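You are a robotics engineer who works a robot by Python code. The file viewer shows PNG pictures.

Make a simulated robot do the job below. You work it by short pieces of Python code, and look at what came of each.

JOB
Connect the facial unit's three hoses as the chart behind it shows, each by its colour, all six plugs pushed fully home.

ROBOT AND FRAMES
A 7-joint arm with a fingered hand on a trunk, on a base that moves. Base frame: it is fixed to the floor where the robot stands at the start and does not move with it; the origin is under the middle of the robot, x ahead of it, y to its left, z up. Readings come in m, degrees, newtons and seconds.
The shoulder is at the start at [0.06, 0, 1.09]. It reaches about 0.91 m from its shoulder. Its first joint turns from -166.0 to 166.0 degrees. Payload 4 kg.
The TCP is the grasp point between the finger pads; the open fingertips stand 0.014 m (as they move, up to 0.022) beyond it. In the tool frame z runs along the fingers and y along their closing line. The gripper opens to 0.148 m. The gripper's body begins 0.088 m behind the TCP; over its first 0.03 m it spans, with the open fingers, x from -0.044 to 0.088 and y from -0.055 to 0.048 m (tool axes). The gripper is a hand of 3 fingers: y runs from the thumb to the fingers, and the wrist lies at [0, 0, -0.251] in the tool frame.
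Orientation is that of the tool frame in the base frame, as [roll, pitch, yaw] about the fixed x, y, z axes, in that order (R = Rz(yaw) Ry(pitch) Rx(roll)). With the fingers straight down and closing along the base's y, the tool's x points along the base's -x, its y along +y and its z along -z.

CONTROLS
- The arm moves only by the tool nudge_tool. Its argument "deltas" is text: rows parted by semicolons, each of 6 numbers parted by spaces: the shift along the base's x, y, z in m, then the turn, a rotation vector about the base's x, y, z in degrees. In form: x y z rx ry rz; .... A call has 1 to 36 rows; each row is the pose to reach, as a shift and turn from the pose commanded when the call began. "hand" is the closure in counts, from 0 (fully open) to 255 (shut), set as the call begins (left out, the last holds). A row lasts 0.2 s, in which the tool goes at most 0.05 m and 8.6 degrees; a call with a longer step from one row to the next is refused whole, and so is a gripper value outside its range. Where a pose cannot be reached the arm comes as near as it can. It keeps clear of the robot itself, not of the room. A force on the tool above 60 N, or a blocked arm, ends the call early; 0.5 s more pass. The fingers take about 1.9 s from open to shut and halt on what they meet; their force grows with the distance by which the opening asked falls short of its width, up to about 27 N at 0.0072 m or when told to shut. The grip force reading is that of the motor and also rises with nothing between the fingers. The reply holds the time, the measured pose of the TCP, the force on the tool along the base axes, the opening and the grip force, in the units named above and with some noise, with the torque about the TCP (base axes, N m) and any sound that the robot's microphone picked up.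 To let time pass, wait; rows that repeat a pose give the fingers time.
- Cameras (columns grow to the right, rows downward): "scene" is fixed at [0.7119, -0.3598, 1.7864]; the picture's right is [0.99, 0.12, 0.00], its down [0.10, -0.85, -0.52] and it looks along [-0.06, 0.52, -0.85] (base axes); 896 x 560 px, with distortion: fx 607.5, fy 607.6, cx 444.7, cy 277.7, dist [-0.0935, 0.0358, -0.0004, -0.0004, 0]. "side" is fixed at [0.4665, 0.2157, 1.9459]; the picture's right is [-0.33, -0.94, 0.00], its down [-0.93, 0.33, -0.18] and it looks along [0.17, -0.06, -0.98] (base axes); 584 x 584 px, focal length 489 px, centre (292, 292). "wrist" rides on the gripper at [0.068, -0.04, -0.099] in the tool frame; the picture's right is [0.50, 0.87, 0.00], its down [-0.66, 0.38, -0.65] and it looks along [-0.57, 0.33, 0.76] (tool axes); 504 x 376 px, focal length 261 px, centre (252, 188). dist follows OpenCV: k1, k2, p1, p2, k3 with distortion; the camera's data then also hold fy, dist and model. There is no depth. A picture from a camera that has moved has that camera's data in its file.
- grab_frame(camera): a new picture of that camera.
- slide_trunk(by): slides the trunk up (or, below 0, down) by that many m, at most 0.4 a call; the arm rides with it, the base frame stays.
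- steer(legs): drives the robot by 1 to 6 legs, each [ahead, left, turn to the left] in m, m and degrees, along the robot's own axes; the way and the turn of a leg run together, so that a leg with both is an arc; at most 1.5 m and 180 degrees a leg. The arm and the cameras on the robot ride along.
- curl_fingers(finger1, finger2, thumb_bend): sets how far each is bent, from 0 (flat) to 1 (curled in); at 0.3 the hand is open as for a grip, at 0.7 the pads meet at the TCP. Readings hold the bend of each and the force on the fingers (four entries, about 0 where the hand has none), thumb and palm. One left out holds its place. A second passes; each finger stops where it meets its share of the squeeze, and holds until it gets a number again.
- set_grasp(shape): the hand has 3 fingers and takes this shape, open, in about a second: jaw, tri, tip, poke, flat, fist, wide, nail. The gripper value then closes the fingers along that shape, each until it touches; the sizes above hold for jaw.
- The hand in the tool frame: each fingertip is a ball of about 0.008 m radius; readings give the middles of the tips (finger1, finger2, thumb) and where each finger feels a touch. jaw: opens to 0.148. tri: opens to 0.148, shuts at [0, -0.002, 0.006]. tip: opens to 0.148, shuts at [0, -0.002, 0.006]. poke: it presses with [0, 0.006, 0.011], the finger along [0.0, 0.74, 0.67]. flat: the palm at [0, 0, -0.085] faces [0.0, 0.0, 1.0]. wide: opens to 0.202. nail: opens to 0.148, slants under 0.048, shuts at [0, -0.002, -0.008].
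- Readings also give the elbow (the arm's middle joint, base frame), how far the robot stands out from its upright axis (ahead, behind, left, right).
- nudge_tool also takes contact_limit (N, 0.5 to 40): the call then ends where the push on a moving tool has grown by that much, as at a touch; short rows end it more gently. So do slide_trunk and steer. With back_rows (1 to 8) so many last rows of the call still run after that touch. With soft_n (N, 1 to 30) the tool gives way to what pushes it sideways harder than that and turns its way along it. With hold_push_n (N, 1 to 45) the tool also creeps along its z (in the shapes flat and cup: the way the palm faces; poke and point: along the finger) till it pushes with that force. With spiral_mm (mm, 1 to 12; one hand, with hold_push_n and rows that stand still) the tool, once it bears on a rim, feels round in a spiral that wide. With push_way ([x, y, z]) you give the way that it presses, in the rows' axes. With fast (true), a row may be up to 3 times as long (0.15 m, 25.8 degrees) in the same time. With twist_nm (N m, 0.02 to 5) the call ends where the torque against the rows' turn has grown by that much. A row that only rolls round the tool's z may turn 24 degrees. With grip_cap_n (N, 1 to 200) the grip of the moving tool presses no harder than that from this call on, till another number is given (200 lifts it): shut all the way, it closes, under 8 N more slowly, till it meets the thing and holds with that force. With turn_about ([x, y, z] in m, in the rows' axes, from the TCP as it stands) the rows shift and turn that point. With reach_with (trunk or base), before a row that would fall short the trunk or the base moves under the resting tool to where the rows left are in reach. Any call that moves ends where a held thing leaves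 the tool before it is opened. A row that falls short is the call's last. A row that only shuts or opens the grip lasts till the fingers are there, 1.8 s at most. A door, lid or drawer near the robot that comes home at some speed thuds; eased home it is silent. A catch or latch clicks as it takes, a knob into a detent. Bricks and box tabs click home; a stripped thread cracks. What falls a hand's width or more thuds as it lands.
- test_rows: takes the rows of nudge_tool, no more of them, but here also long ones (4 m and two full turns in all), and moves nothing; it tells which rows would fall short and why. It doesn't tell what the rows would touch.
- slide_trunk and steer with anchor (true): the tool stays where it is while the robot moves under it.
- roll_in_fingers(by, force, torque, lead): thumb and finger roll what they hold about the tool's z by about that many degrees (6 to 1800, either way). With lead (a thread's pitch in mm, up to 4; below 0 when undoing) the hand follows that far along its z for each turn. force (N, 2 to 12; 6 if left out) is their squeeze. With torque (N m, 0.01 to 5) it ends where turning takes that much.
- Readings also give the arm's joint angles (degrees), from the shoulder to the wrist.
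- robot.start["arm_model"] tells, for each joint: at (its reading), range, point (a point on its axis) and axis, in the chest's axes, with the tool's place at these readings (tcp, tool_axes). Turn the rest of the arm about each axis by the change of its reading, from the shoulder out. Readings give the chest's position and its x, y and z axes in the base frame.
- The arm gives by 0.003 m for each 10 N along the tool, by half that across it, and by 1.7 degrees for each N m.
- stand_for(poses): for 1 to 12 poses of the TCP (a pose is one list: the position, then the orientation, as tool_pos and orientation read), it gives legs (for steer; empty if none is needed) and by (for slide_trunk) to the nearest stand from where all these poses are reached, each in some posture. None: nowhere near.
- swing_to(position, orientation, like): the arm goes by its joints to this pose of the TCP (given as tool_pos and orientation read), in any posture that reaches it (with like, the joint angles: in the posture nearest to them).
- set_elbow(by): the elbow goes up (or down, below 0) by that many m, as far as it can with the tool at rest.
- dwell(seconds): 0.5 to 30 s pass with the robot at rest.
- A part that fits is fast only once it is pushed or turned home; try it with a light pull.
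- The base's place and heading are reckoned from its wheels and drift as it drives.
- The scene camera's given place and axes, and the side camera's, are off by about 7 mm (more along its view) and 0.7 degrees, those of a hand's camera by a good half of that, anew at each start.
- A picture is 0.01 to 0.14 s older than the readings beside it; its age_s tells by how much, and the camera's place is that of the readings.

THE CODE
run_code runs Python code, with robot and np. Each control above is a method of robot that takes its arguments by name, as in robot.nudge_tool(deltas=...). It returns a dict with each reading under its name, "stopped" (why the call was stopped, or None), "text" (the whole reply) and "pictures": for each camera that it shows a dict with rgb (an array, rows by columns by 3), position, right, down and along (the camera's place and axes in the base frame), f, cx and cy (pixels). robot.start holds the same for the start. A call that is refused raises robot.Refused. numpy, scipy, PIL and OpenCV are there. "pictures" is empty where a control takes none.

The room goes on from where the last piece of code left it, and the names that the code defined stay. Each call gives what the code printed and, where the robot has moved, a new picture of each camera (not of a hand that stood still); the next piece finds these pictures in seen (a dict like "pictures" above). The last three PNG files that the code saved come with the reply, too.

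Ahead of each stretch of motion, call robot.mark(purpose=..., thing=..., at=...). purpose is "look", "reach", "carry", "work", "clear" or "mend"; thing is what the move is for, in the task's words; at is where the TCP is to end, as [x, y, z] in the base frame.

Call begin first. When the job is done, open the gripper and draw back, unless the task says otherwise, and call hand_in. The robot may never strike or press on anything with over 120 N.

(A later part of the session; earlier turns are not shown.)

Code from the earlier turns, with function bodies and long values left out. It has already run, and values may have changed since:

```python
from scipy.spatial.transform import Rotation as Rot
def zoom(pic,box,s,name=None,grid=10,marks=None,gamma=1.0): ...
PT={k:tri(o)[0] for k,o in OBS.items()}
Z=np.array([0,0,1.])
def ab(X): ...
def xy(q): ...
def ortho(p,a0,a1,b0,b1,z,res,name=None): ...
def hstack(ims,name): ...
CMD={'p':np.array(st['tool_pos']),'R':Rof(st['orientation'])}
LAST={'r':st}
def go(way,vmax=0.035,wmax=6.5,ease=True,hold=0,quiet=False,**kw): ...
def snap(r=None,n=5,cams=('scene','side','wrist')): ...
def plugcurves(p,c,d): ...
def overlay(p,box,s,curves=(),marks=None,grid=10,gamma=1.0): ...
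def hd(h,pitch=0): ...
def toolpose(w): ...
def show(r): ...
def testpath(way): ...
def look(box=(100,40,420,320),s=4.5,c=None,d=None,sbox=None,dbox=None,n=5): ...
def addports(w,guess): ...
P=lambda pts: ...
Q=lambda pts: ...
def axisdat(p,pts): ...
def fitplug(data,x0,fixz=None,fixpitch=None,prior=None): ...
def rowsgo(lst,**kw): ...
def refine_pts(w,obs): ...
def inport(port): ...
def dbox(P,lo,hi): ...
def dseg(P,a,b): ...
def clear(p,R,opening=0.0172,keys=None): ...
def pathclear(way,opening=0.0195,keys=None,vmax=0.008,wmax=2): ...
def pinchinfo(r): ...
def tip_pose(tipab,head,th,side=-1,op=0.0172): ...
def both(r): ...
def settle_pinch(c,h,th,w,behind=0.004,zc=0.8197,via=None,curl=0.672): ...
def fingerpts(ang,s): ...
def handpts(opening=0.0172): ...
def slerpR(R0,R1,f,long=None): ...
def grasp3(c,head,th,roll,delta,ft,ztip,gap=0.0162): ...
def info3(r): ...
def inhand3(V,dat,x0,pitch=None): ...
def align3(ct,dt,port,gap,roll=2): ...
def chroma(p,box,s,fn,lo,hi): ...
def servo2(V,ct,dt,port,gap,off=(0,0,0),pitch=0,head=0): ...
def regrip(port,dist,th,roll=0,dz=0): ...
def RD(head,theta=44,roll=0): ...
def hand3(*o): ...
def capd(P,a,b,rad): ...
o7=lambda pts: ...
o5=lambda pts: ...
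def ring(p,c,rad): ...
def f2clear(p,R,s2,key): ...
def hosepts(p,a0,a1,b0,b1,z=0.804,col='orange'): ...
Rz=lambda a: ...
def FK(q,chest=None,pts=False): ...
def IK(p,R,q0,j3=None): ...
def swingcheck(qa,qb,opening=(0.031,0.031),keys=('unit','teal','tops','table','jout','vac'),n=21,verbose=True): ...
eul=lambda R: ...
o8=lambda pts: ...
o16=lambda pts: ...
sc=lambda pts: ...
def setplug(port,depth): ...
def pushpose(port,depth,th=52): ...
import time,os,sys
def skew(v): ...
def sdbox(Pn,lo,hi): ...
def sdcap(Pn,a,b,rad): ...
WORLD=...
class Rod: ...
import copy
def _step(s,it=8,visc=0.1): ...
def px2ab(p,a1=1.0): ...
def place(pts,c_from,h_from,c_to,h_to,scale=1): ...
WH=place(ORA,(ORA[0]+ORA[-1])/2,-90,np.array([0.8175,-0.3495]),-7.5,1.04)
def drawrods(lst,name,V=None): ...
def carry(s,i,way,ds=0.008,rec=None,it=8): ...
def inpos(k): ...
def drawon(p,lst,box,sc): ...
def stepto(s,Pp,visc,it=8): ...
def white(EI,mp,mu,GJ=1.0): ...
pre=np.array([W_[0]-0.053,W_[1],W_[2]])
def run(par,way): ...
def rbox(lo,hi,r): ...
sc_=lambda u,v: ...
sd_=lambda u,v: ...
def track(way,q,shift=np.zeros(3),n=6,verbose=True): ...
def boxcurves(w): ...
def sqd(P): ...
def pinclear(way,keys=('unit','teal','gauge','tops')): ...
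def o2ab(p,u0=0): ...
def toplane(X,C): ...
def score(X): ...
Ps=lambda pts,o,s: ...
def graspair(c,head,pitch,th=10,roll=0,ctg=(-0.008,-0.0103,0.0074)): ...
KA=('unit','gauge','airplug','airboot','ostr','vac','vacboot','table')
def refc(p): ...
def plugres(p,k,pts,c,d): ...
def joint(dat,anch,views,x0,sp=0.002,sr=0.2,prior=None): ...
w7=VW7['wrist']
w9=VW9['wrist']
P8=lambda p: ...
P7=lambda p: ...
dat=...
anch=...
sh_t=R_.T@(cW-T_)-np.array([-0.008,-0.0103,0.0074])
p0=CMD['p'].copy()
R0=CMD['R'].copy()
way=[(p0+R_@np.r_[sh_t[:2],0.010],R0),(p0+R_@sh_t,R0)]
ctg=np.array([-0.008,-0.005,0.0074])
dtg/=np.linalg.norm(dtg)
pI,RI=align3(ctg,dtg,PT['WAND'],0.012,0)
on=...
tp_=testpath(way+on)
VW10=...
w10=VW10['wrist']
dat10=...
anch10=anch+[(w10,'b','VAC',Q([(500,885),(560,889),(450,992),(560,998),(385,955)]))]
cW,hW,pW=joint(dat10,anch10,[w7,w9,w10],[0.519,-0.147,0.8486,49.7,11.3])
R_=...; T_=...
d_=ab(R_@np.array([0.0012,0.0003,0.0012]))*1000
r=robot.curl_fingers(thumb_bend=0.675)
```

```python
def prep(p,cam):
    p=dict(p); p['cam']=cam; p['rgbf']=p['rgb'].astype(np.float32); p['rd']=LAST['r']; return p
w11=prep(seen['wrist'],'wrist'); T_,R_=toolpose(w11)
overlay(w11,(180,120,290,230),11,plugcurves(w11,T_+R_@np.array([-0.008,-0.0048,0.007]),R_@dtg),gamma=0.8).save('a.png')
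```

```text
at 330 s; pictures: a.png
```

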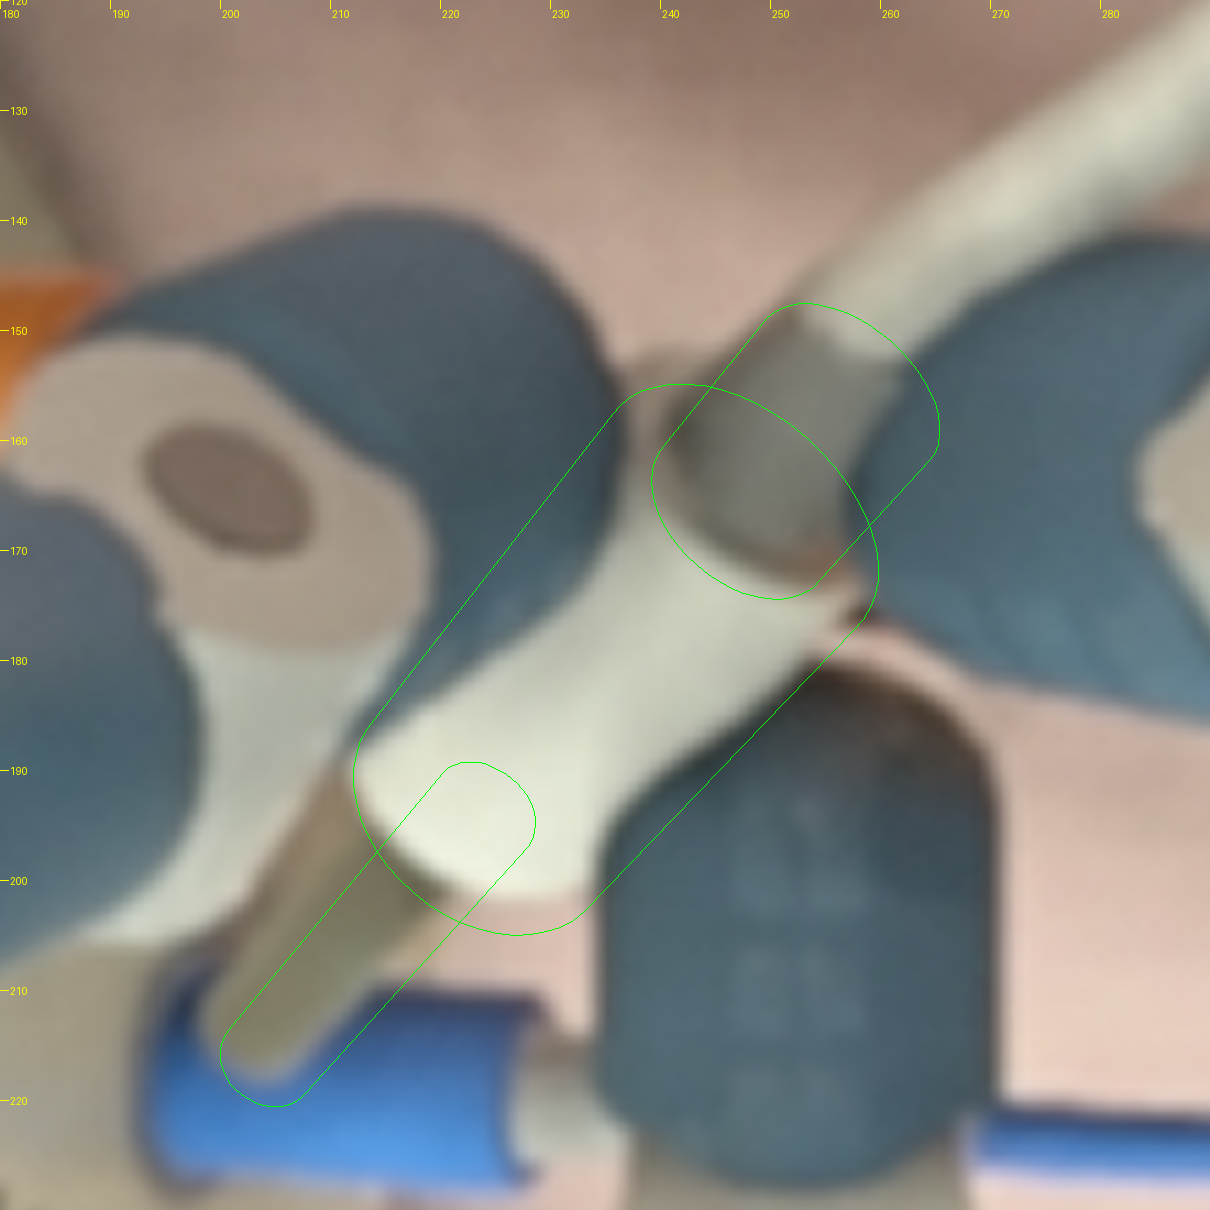

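```python
ct=np.array([-0.0075,-0.005,0.0085]); dt=dtg.copy()
pI,RI=align3(ct,dt,PT['WAND'],0.010,0); R0=CMD['R'].copy()
way=[(CMD['p']+xy([-0.003,0.002,0.020]),R0),(xy([0.503,-0.085,0.888]),slerpR(R0,RI,0.35)),(xy([0.51,0.0,0.878]),slerpR(R0,RI,0.85)),(xy([0.528,0.056,0.858]),RI),(pI,RI)]
cl=pathclear(way,(0.0125,0.0125,0.016),('unit','gauge','table','teal','vac','vacboot','tops')); pc=pinclear(way,('unit','teal','vac','vacboot')); print(cl,pc)
if min(cl.values())>5 and min(pc.values())>5:
    robot.mark(purpose='carry',thing='white hose, first plug to WAND',at=[float(x) for x in pI])
    r=go(way,vmax=0.024,wmax=5.5); info3(r)
```

```text
{'unit': 22.6, 'teal': 24.4, 'gauge': 14.3, 'tops': 41.4, 'vac': 38.1, 'vacboot': 33.1, 'table': 31.4} {'unit': 10.3, 'teal': 6.8, 'vac': 34.8, 'vacboot': 36.5}
t: 331.4 | tool_pos: [0.5011, 0.0813, 0.893] | orientation: [179.1, 16.4, -134.1] | contact_force: [0.3, -0.8, -0.2] | torque: [0.01, 0.0, -0.02] | finger_gap: 0.0063 | gripper_force: 0.0 | bend: [0.68, 0.68, 0.67] | finger forces: [0.0, 0.0, 0.0, 0.0, 0.0, 0.0] | fingertips: [[0.0088, 0.0062, 0.0064], [-0.0094, 0.0058, 0.0056], [-0.0001, -0.0123, 0.0061]] | joint angles: [-21.9, 13.8, 11.1, 143.7, 15.9, 7.4, -119.1] | stopped in row 8: the held thing left the tool; the commanded pose is now the measured one
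TCP ab [ 0.5022 -0.074   0.893 ] F ab [ 0.0441 -0.8533 -0.2   ]
0 tip [ 0.4934 -0.0716  0.8845] no touch
1 tip [ 0.5087 -0.0638  0.8904] no touch
2 tip [ 0.5097 -0.0839  0.887 ] no touch
at 331 s; pictures: scene, wrist, side
```

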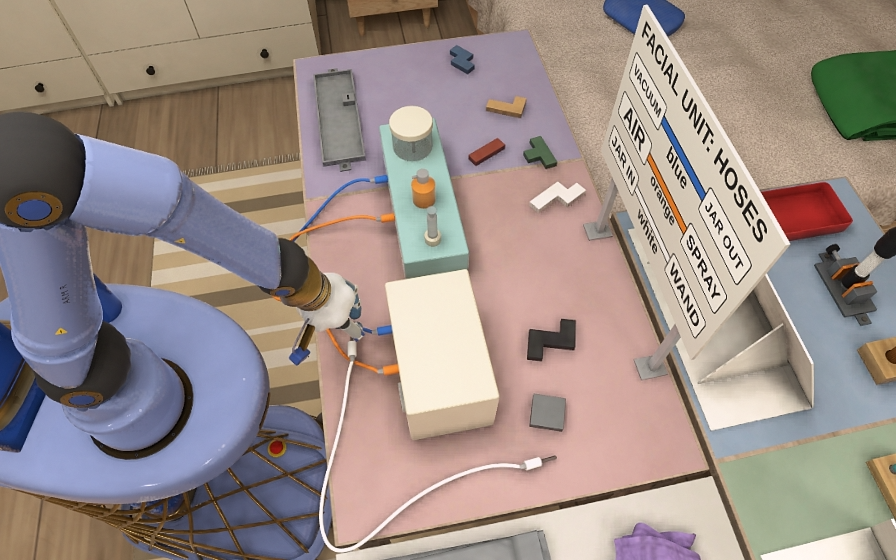

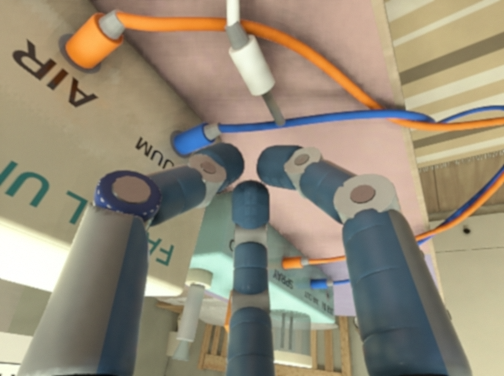

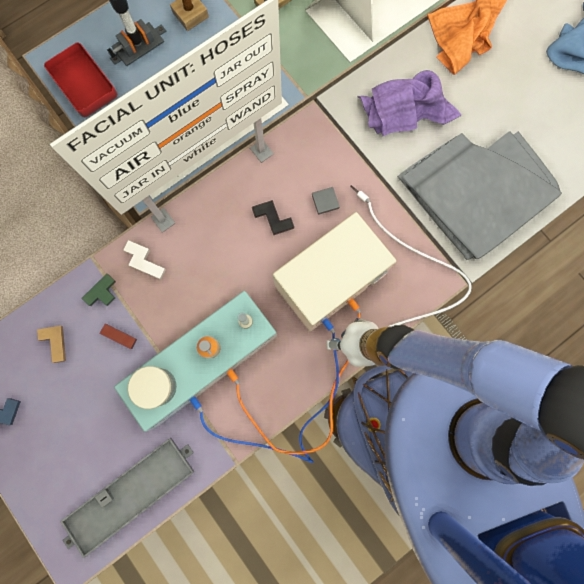

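```python
VW12=snap(n=6)
hstack([zoom(VW12['scene'],(300,490,400,560),9),zoom(VW12['side'],(430,250,500,320),9)],'a.png')
ims=[ortho(VW12[k],0.36,0.60,-0.48,-0.26,0.804,0.0003) for k in ('scene','side')]; hstack(ims,'b.png');
ims=[ortho(VW12[k],0.33,0.88,-0.48,-0.02,0.804,0.0007) for k in ('scene','side')]; hstack(ims,'c.png');
```

```text
at 331 s; pictures: a.png, b.png, c.png
```

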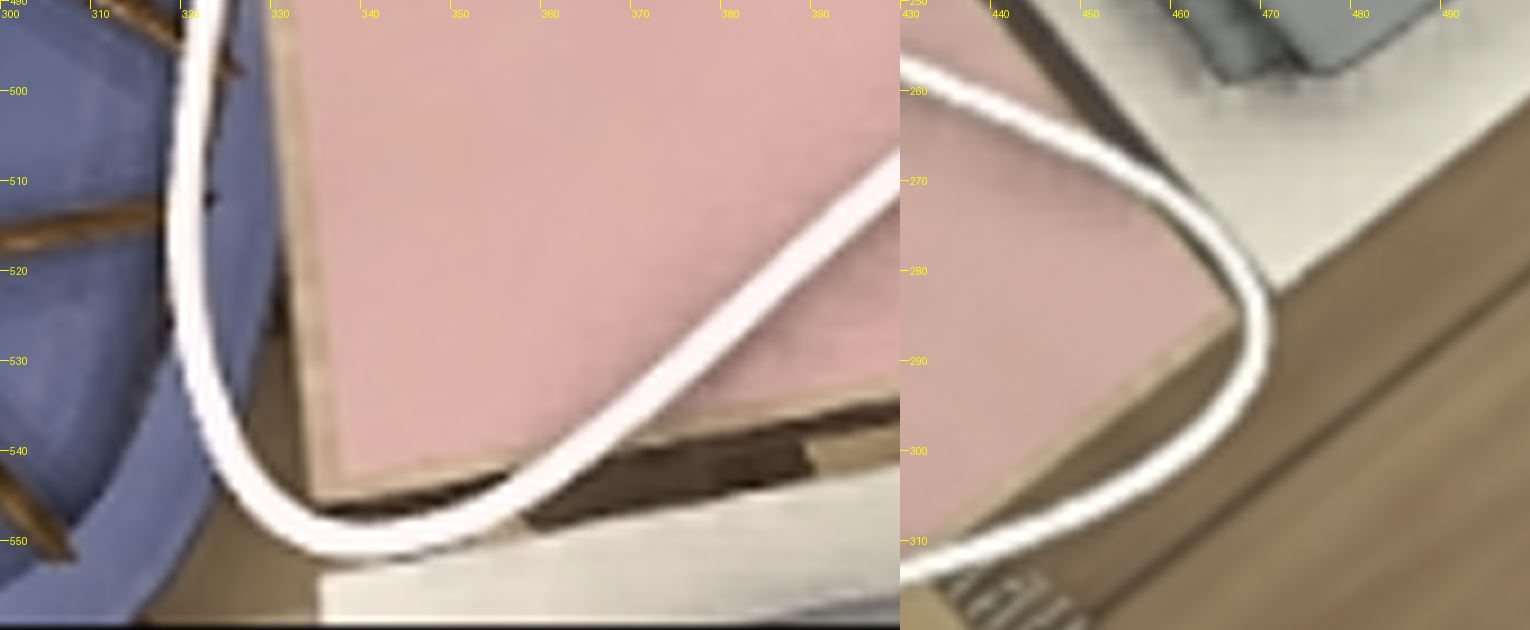

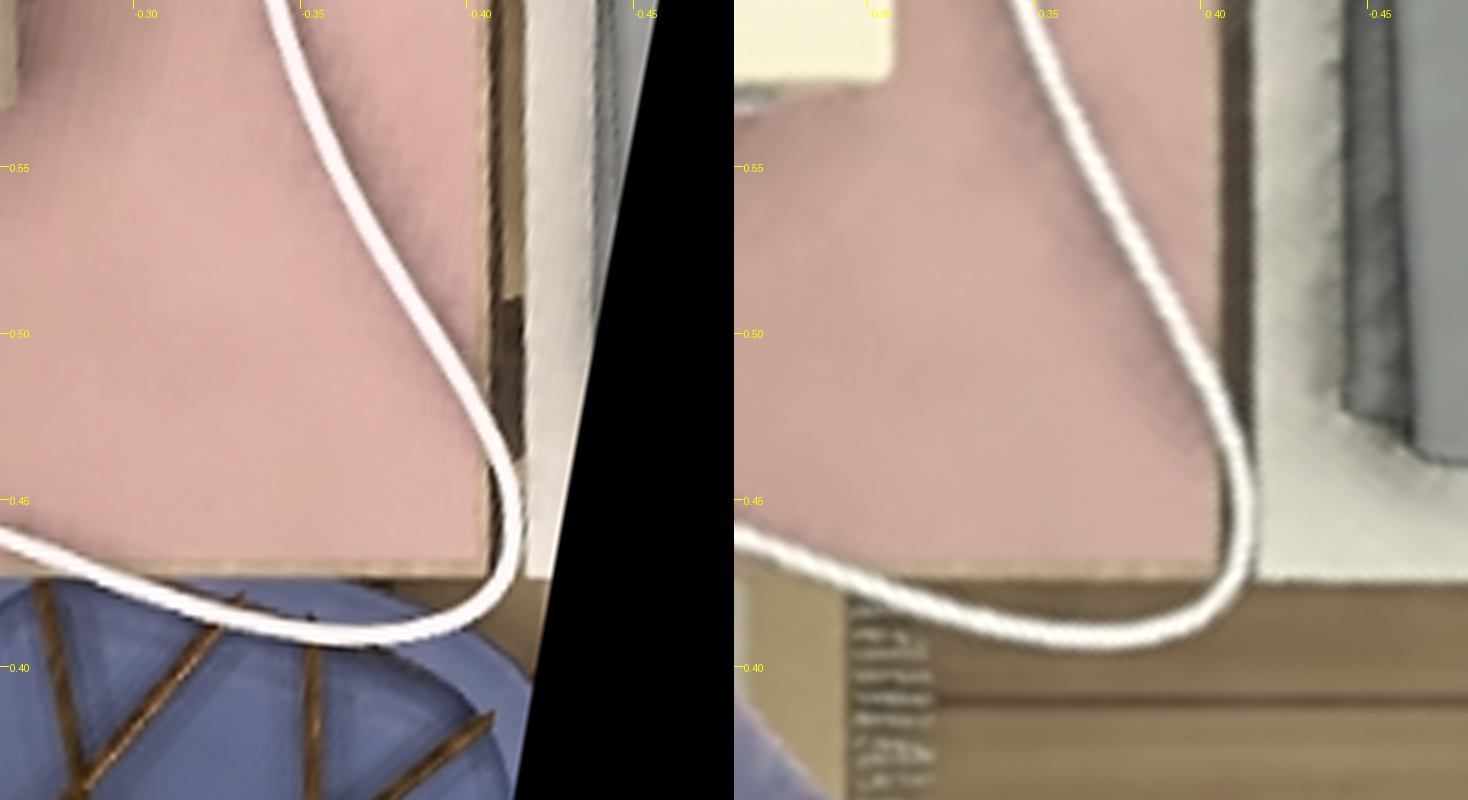

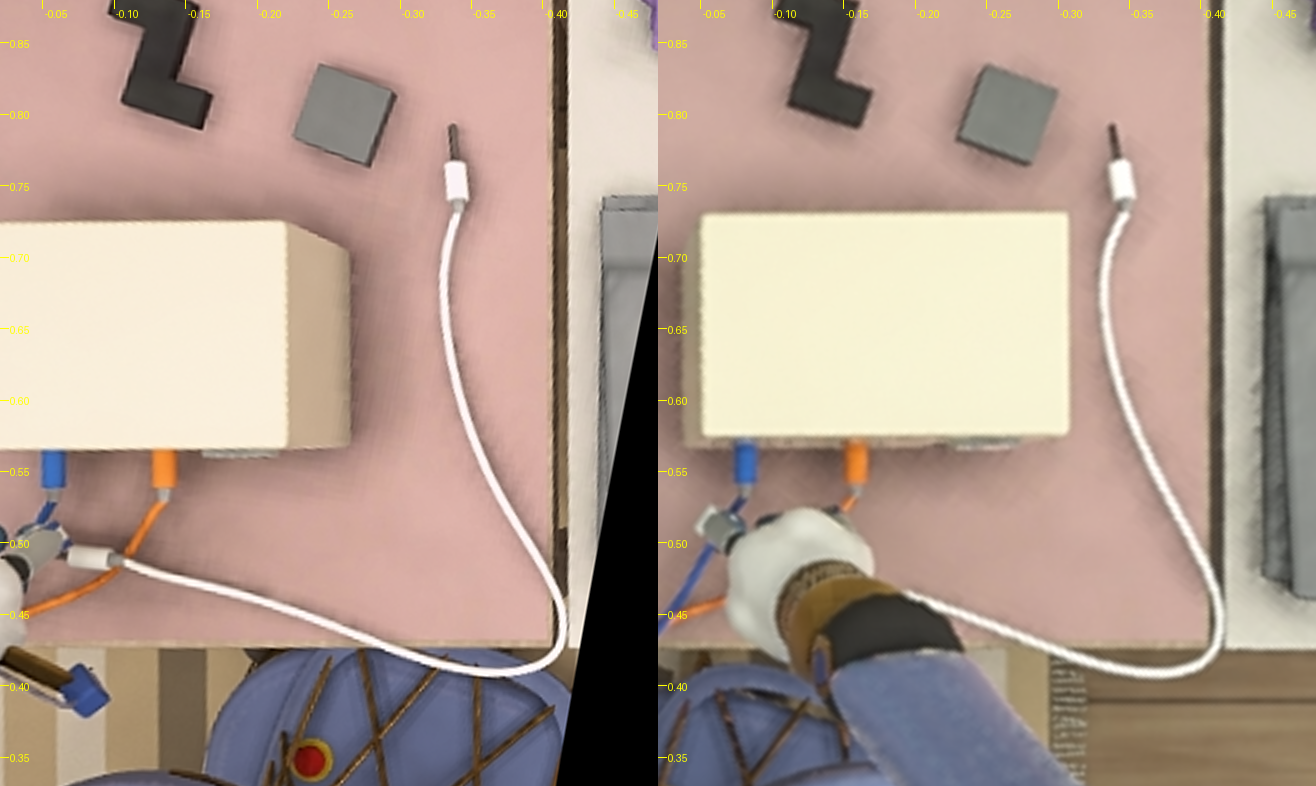

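```python
w12=VW12['wrist']
overlay(w12,(40,0,340,190),5,refc(w12),gamma=0.8).save('a.png')
overlay(VW12['scene'],(325,315,405,385),12,refc(VW12['scene'])).save('b.png')
```

```text
at 331 s; pictures: a.png, b.png
```

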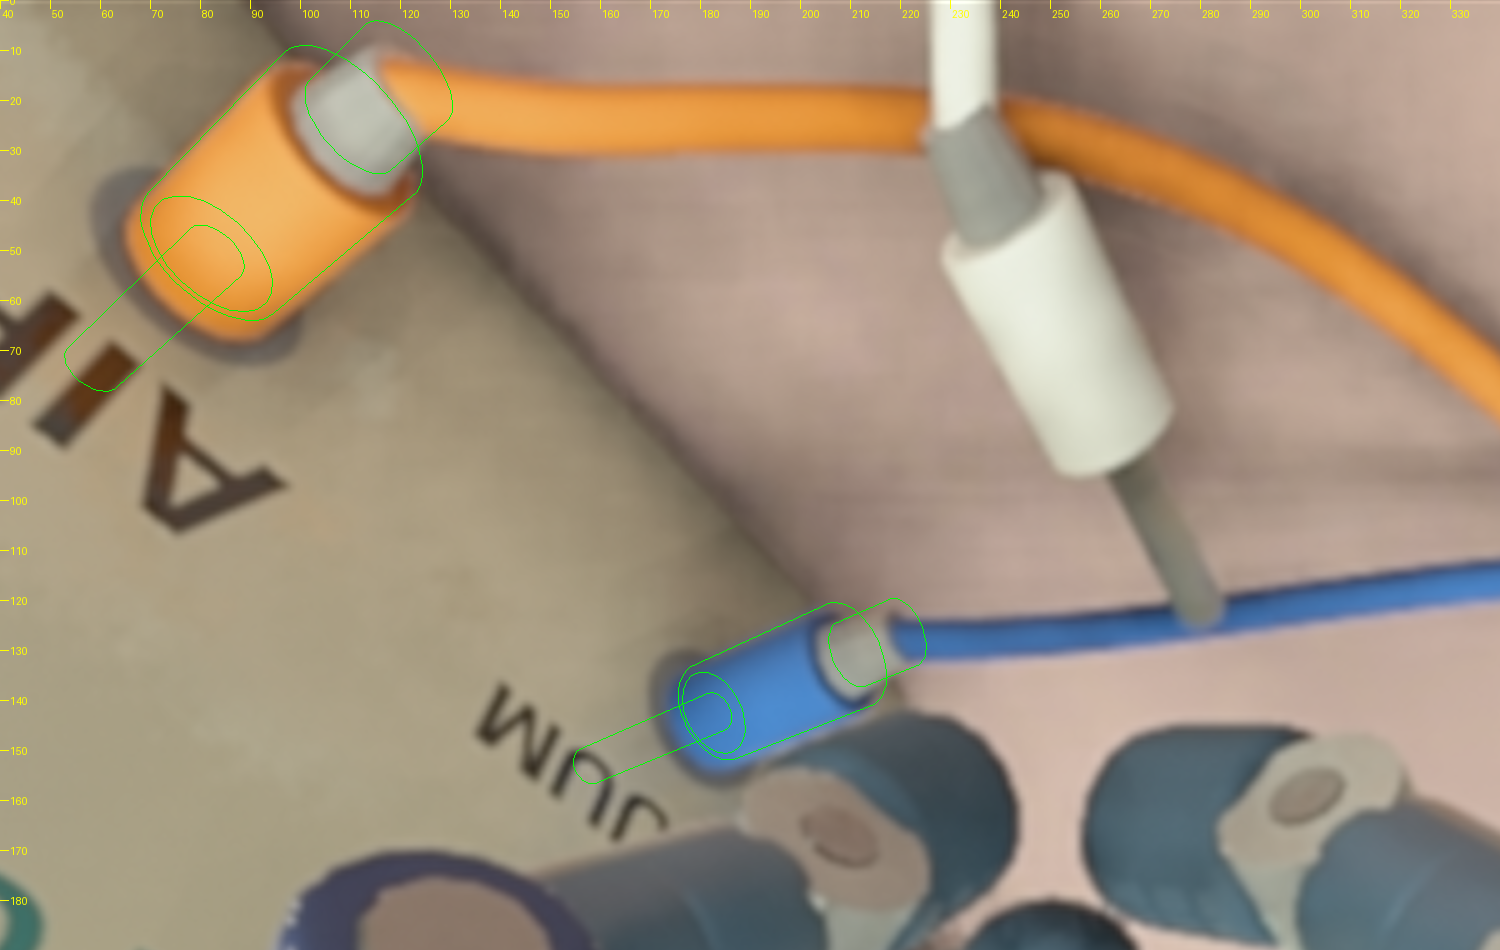

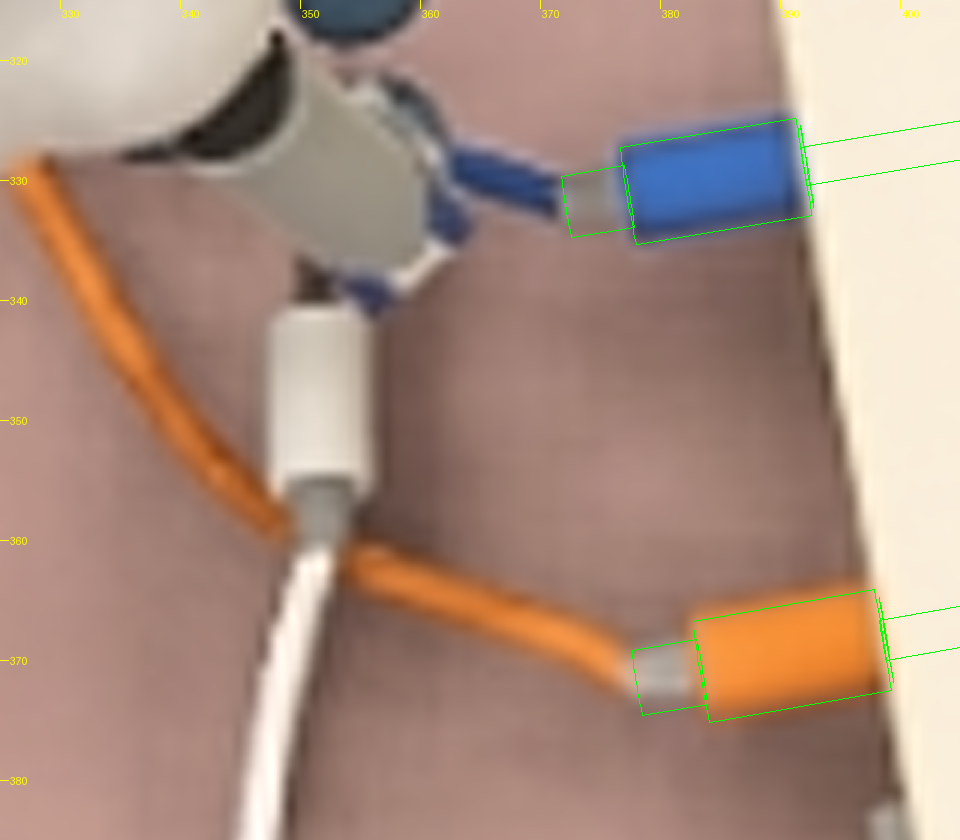

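```python
P5=lambda p:Ps(p,(40,0),5); S12=lambda p:Ps(p,(325,315),12)
dat=[(w12,'b',P5([(942,258),(995,355),(1053,462),(1085,477),(1140,452),(1174,408),(1128,302),(1074,185)])),(w12,'p',P5([(1122,500),(1163,488),(1165,590),(1215,580),(1203,629)])),
     (VW12['scene'],'b',S12([(270,340),(269,450),(371,340),(373,450),(320,305)]))]
anch=[(w12,'b','AIR',P5([(200,138),(250,88),(125,232),(165,308),(235,342),(320,293),(390,232)])),(w12,'b','VAC',P5([(740,645),(790,622),(667,712),(715,772),(770,755)]))]
cW,hW,pW=joint(dat,anch,[w12],[0.492,-0.10,0.838,82,5])
print('tip',ab(cW+hd(hW,pW)*0.0408),'boot end',ab(cW-hd(hW,pW)*0.022))
overlay(w12,(40,0,340,190),5,refc(w12)+plugcurves(w12,cW,hd(hW,pW)),gamma=0.8).save('a.png')
gp,gR=graspair(cW,hW,pW,8,0,(-0.008,-0.0103,0.006)); print(ab(gp))
R0=CMD['R'].copy(); pa=gp-gR[:,2]*0.025
way=[((CMD['p']+pa)/2+Z*0.004,slerpR(R0,gR,0.6)),(pa,gR),(gp,gR)]
print(testpath(way)); track(way,np.array(LAST['r']['joint angles'],float));
```

```text
plug [ 0.492  -0.099   0.8339 84.3253  0.9488] sd [0.0004 0.0006 0.0009 0.5031 1.0111] rms 1.3
view [-1.8683 -0.6765 -1.4725] [ 0.2459  0.1857 -0.1268]
tip [ 0.496  -0.0584  0.8346] boot end [ 0.4898 -0.1209  0.8335]
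[ 0.4809 -0.1068  0.8386]
every row is in reach
[ 0.491 -0.092  0.882] [  -3.5   16.7   24.5  140.1    8.1   17.  -150.7] err 0 reach 0.426
[ 0.481 -0.111  0.863] [   0.5   21.4   26.2  138.5   -1.5   20.3 -166.5] err 0 reach 0.44
[ 0.481 -0.107  0.839] [  -3.4   25.9   22.8  138.4   -3.9   15.6 -164.3] err 0 reach 0.439
at 331 s; pictures: scene, wrist, side, a.png
```

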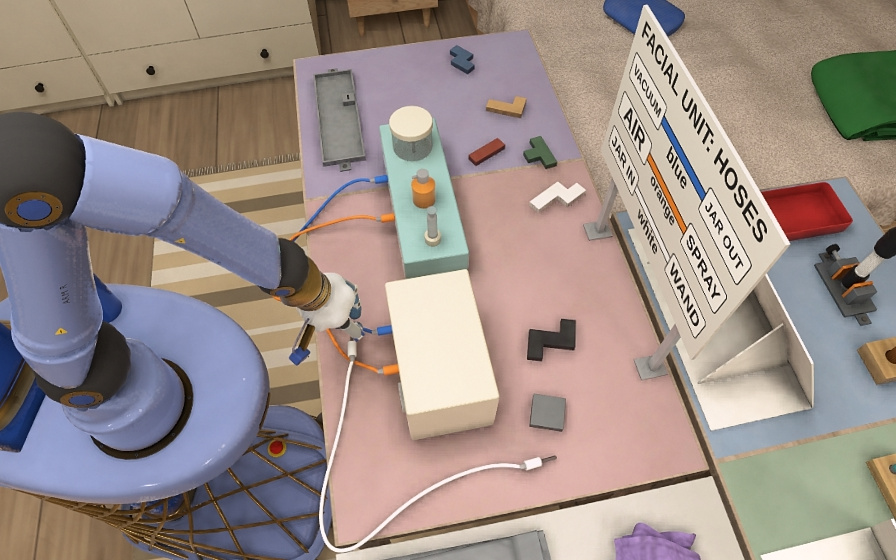

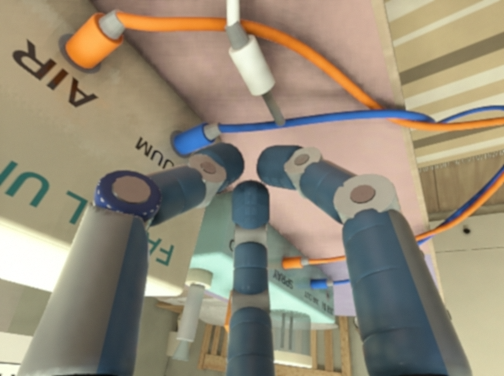

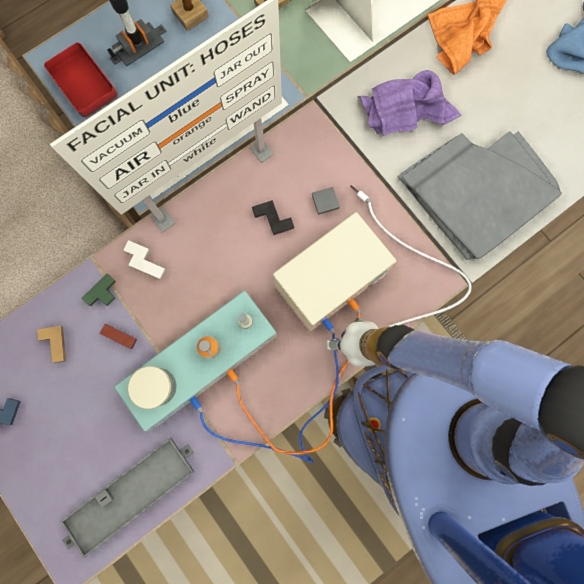

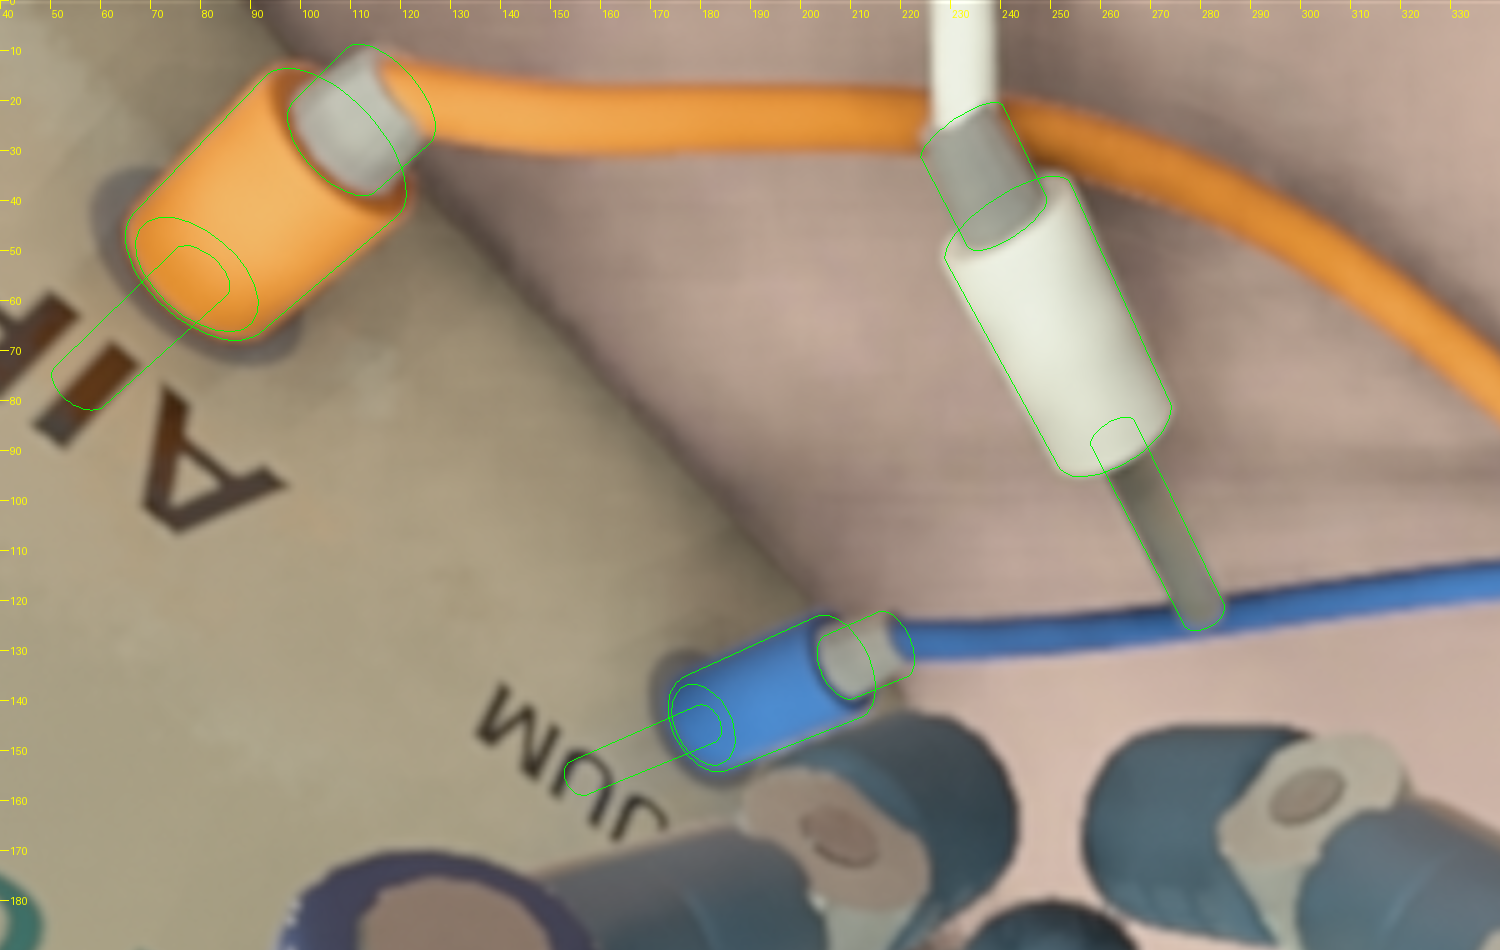

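```python
WORLD['table']=rbox([0.428,-0.4065,0.74],[1.1,0.8,0.801],0.0015); WORLD['table2']=rbox([0.428,-1.2,0.74],[1.1,-0.418,0.801],0.0015)
WORLD['disc']=lambda p:sdcap(p,[0.2,-0.17,0.80],[0.2,-0.17,0.82],0.16)
for k in ('sA','sV'): WORLD.pop(k,None)
for i,(a_,b_) in enumerate([([0.532,-0.151,0.84],[0.49,-0.119,0.826]),([0.49,-0.119,0.826],[0.46,-0.06,0.812]),([0.532,-0.076,0.841],[0.49,-0.055,0.829]),([0.49,-0.055,0.829],[0.44,-0.01,0.812])]): WORLD['st%d'%i]=(lambda a_,b_:(lambda p:sdcap(p,a_,b_,0.004)))(a_,b_)
h2=o2ab([(230,592),(300,615),(370,643),(430,663),(480,673),(520,671),(548,660),(560,635),(561,605),(550,575),(520,520),(490,465),(465,400),(450,335),(445,280),(450,240)])
W4=np.vstack([[0.492,-0.099,0.834],[0.4898,-0.121,0.8335],[0.477,-0.147,0.822],np.c_[h2,[0.812,0.805,0.804,0.803,0.801,0.80,0.7995,0.7995,0.801,0.804,0.804,0.804,0.804,0.804,0.804,0.805]],[0.7315,-0.3435,0.8082],[0.7533,-0.341,0.8082]])
dW4=np.r_[0,np.cumsum(np.linalg.norm(np.diff(W4,axis=0),axis=1))]; print(dW4[-1]-0.044)
def white2(EI,mp,mu,GJ=1.0):
    s=Rod(WH,-7.5,EI,mp,mu,GJ=GJ); s.world={}
    def tg(Wx):
        d=np.r_[0,np.cumsum(np.linalg.norm(np.diff(Wx,axis=0),axis=1))]; u=s.Cf.sum(1)/s.len.sum()*d[-1]; T=np.c_[[np.interp(u,d,Wx[:,i]) for i in range(3)]].T
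        e0=(Wx[0]-Wx[1])/np.linalg.norm(Wx[0]-Wx[1]); e1=(Wx[-1]-Wx[-2])/np.linalg.norm(Wx[-1]-Wx[-2]); T[0]=Wx[0]+e0*0.038; T[2]=Wx[0]+e0*0.011; T[1]=Wx[-1]+e1*0.038; T[3]=Wx[-1]+e1*0.011; return T
    Tg=tg(W4); stepto(s,Tg,300,130); s.world=dict(WORLD); stepto(s,Tg,100,15); s.X0=s.nodes()
    for i in range(6): s.step(8,visc=3)
    for i in range(6): s.step(8)
    return s
S2_={}; t0=time.time()
for par in [(1.5e-3,0.2,0.8),(3e-3,0.2,0.8),(5e-3,0.25,0.8)]:
    s=white2(*par); S2_[par]=s; print(par,s.plug(0).round(3),s.plug(1).round(3),'zmin',s.nodes()[:,2].min().round(4),'move',np.abs(s.nodes()-s.X0).max().round(3),round(time.time()-t0))
drawon(VW12['scene'],[s.nodes() for s in S2_.values()],(260,300,660,560),3.5).save('a.png')
```

```text
0.6370534517780599
(0.0015, 0.2, 0.8) [ 0.493 -0.098  0.834 87.449  3.619] [ 0.754 -0.342  0.808 -2.728  0.224] zmin 0.7898 move 0.009 2
(0.003, 0.2, 0.8) [ 0.493 -0.098  0.834 86.683  4.203] [ 0.753 -0.342  0.808 -4.349  0.956] zmin 0.7919 move 0.008 3
(0.005, 0.25, 0.8) [ 0.493 -0.098  0.834 86.621  4.345] [ 0.753 -0.341  0.808 -3.136  1.326] zmin 0.7926 move 0.009 5
at 331 s; pictures: a.png
```

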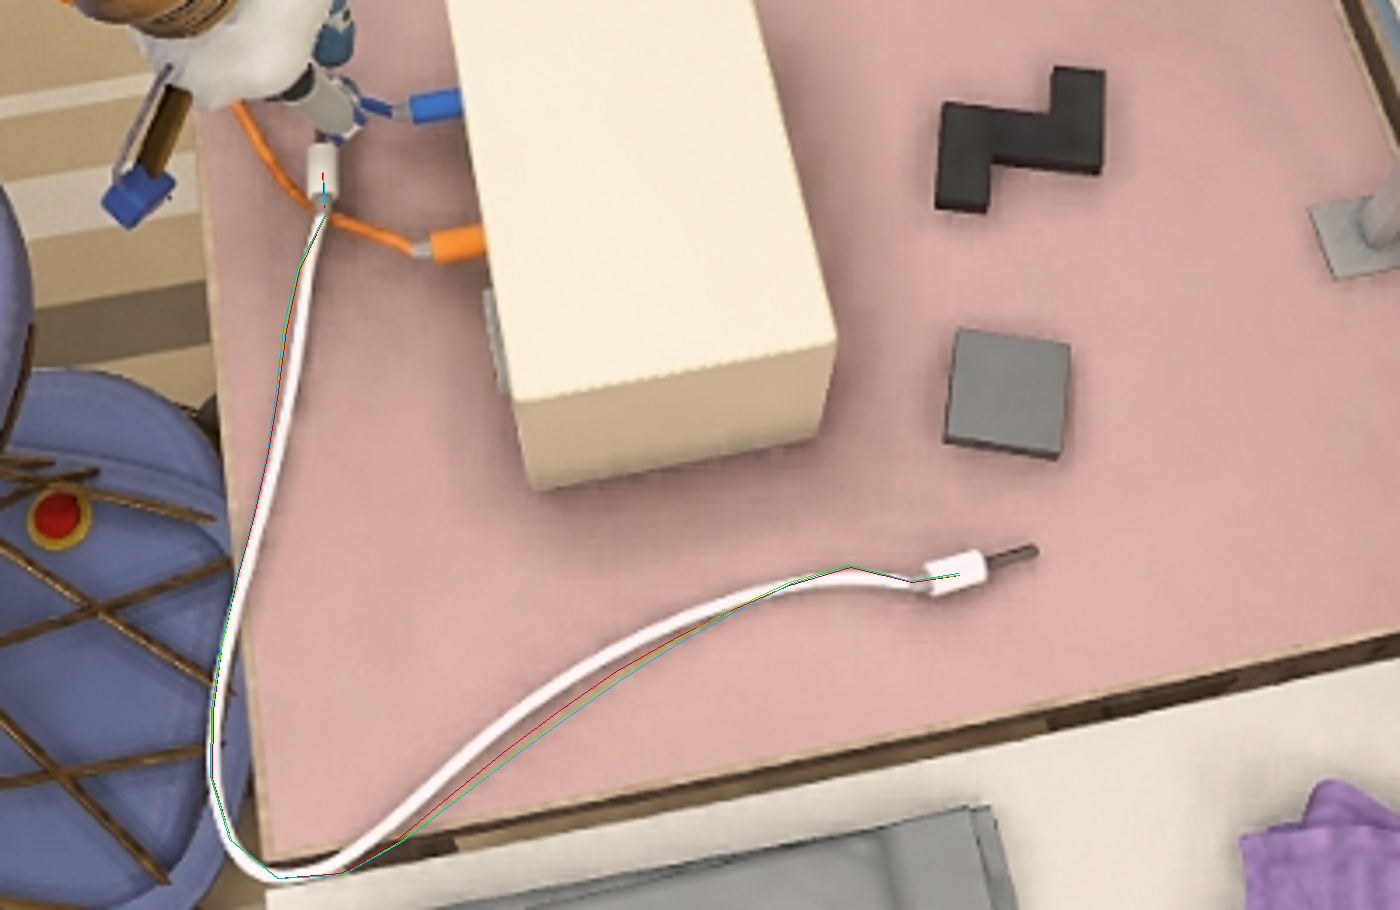

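```python
def Rhp(h,p): return Rot.from_euler('xyz',[0,-p,h],degrees=True).as_matrix()
def carry2(s,i,way,ds=0.01,rec=None,verbose=True):
    j=0 if i==0 else s.M-1
    if j not in s.fix:
        q=s.plug(i); s.rel=Rhp(q[3],q[4]).T@s.R[j]; s.cur=q.copy(); s.fix[j]=(q[:3],s.R[j].copy())
    for q in way:
        q=np.array(q,float); q0=s.cur.copy(); n=int(max(np.linalg.norm(q[:3]-q0[:3])/ds,np.abs(q[3:]-q0[3:]).max()/6))+1; Fm=Mm=0
        for t in np.linspace(0,1,n+1)[1:]:
            c=q0+(q-q0)*t; s.fix[j]=(c[:3],Rhp(c[3],c[4])@s.rel); s.step(8)
            Mm=max(Mm,np.linalg.norm(Rot.from_matrix(s.R[j]@s.fix[j][1].T).as_rotvec()))
        for k in range(1): s.step(8)
        Fm=1e3*np.linalg.norm(s.plug(i)[:3]-q[:3]); s.cur=q; X=s.nodes()
        if rec is not None: rec.append(X)
        if verbose: print('  ',q.round(3),'F %.2f M %.3f'%(Fm,Mm),'mid',X[len(X)//2].round(3),'zmin %.3f'%X[:,2].min(),'other',s.plug(1-i).round(3))
preq=(*pre,0,0); inq=(*inpos('WAND'),0,0)
PP={'1':[(0.49,-0.115,0.87,82,5),(0.485,-0.20,0.98,75,15),(0.485,-0.24,1.05,65,20),(0.50,-0.15,1.06,50,20),(0.51,-0.02,0.97,25,10),(0.53,0.06,0.87,0,0),preq,inq]}
for par in [(1.5e-3,0.2,0.8),(5e-3,0.25,0.8)]:
    s=copy.deepcopy(S2_[par]); rec=[s.nodes()]; print(par); carry2(s,0,PP['1'],rec=rec); drawrods(rec,'a.png' if par[0]<2e-3 else 'b.png')
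```

```text
(0.0015, 0.2, 0.8)
   [ 0.49  -0.115  0.87  82.     5.   ] F 0.29 M 0.008 mid [ 0.433 -0.412  0.789] zmin 0.774 other [ 0.754 -0.341  0.808 -3.491  0.078]
   [ 0.485 -0.2    0.98  75.    15.   ] F 0.42 M 0.021 mid [ 0.434 -0.413  0.786] zmin 0.776 other [ 0.754 -0.338  0.808 -0.993  0.085]
   [ 0.485 -0.24   1.05  65.    20.   ] F 0.67 M 0.027 mid [ 0.433 -0.412  0.789] zmin 0.789 other [ 0.754 -0.338  0.808 -0.172  1.283]
   [ 0.5  -0.15  1.06 50.   20.  ] F 0.68 M 0.031 mid [ 0.433 -0.353  0.809] zmin 0.804 other [ 0.751 -0.334  0.808  6.486  0.335]
   [ 0.51 -0.02  0.97 25.   10.  ] F 0.56 M 0.034 mid [ 0.425 -0.275  0.804] zmin 0.804 other [ 0.751 -0.337  0.808 -4.344  0.557]
   [0.53 0.06 0.87 0.   0.  ] F 0.53 M 0.045 mid [ 0.435 -0.215  0.805] zmin 0.803 other [  0.749  -0.337   0.808 -21.976   0.363]
   [0.552 0.068 0.841 0.    0.   ] F 0.82 M 0.052 mid [ 0.436 -0.211  0.804] zmin 0.804 other [  0.748  -0.338   0.808 -25.048   0.369]
   [0.592 0.068 0.841 0.    0.   ] F 18.63 M 0.069 mid [ 0.442 -0.198  0.804] zmin 0.804 other [  0.748  -0.337   0.808 -25.489   0.437]
(0.005, 0.25, 0.8)
   [ 0.49  -0.115  0.87  82.     5.   ] F 0.51 M 0.025 mid [ 0.432 -0.413  0.795] zmin 0.781 other [ 0.753 -0.341  0.808 -2.701  0.264]
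   [ 0.485 -0.2    0.98  75.    15.   ] F 0.54 M 0.047 mid [ 0.434 -0.414  0.79 ] zmin 0.779 other [ 0.753 -0.34   0.808 -1.005 -0.249]
   [ 0.485 -0.24   1.05  65.    20.   ] F 0.44 M 0.049 mid [ 0.429 -0.41   0.796] zmin 0.796 other [ 0.752 -0.339  0.808 -0.05  -1.223]
   [ 0.5  -0.15  1.06 50.   20.  ] F 0.83 M 0.058 mid [ 0.412 -0.345  0.811] zmin 0.804 other [ 0.742 -0.338  0.808  5.623 -0.037]
   [ 0.51 -0.02  0.97 25.   10.  ] F 0.73 M 0.070 mid [ 0.411 -0.266  0.803] zmin 0.803 other [  0.738  -0.337   0.808 -16.702   0.194]
   [0.53 0.06 0.87 0.   0.  ] F 0.82 M 0.097 mid [ 0.416 -0.206  0.801] zmin 0.799 other [  0.728  -0.331   0.808 -25.969   1.138]
   [0.552 0.068 0.841 0.    0.   ] F 0.76 M 0.100 mid [ 0.417 -0.198  0.803] zmin 0.802 other [  0.727  -0.331   0.808 -25.16    1.032]
   [0.592 0.068 0.841 0.    0.   ] F 18.18 M 0.189 mid [ 0.42  -0.191  0.804] zmin 0.804 other [  0.726  -0.33    0.808 -24.58    0.982]
at 331 s; pictures: a.png, b.png
```

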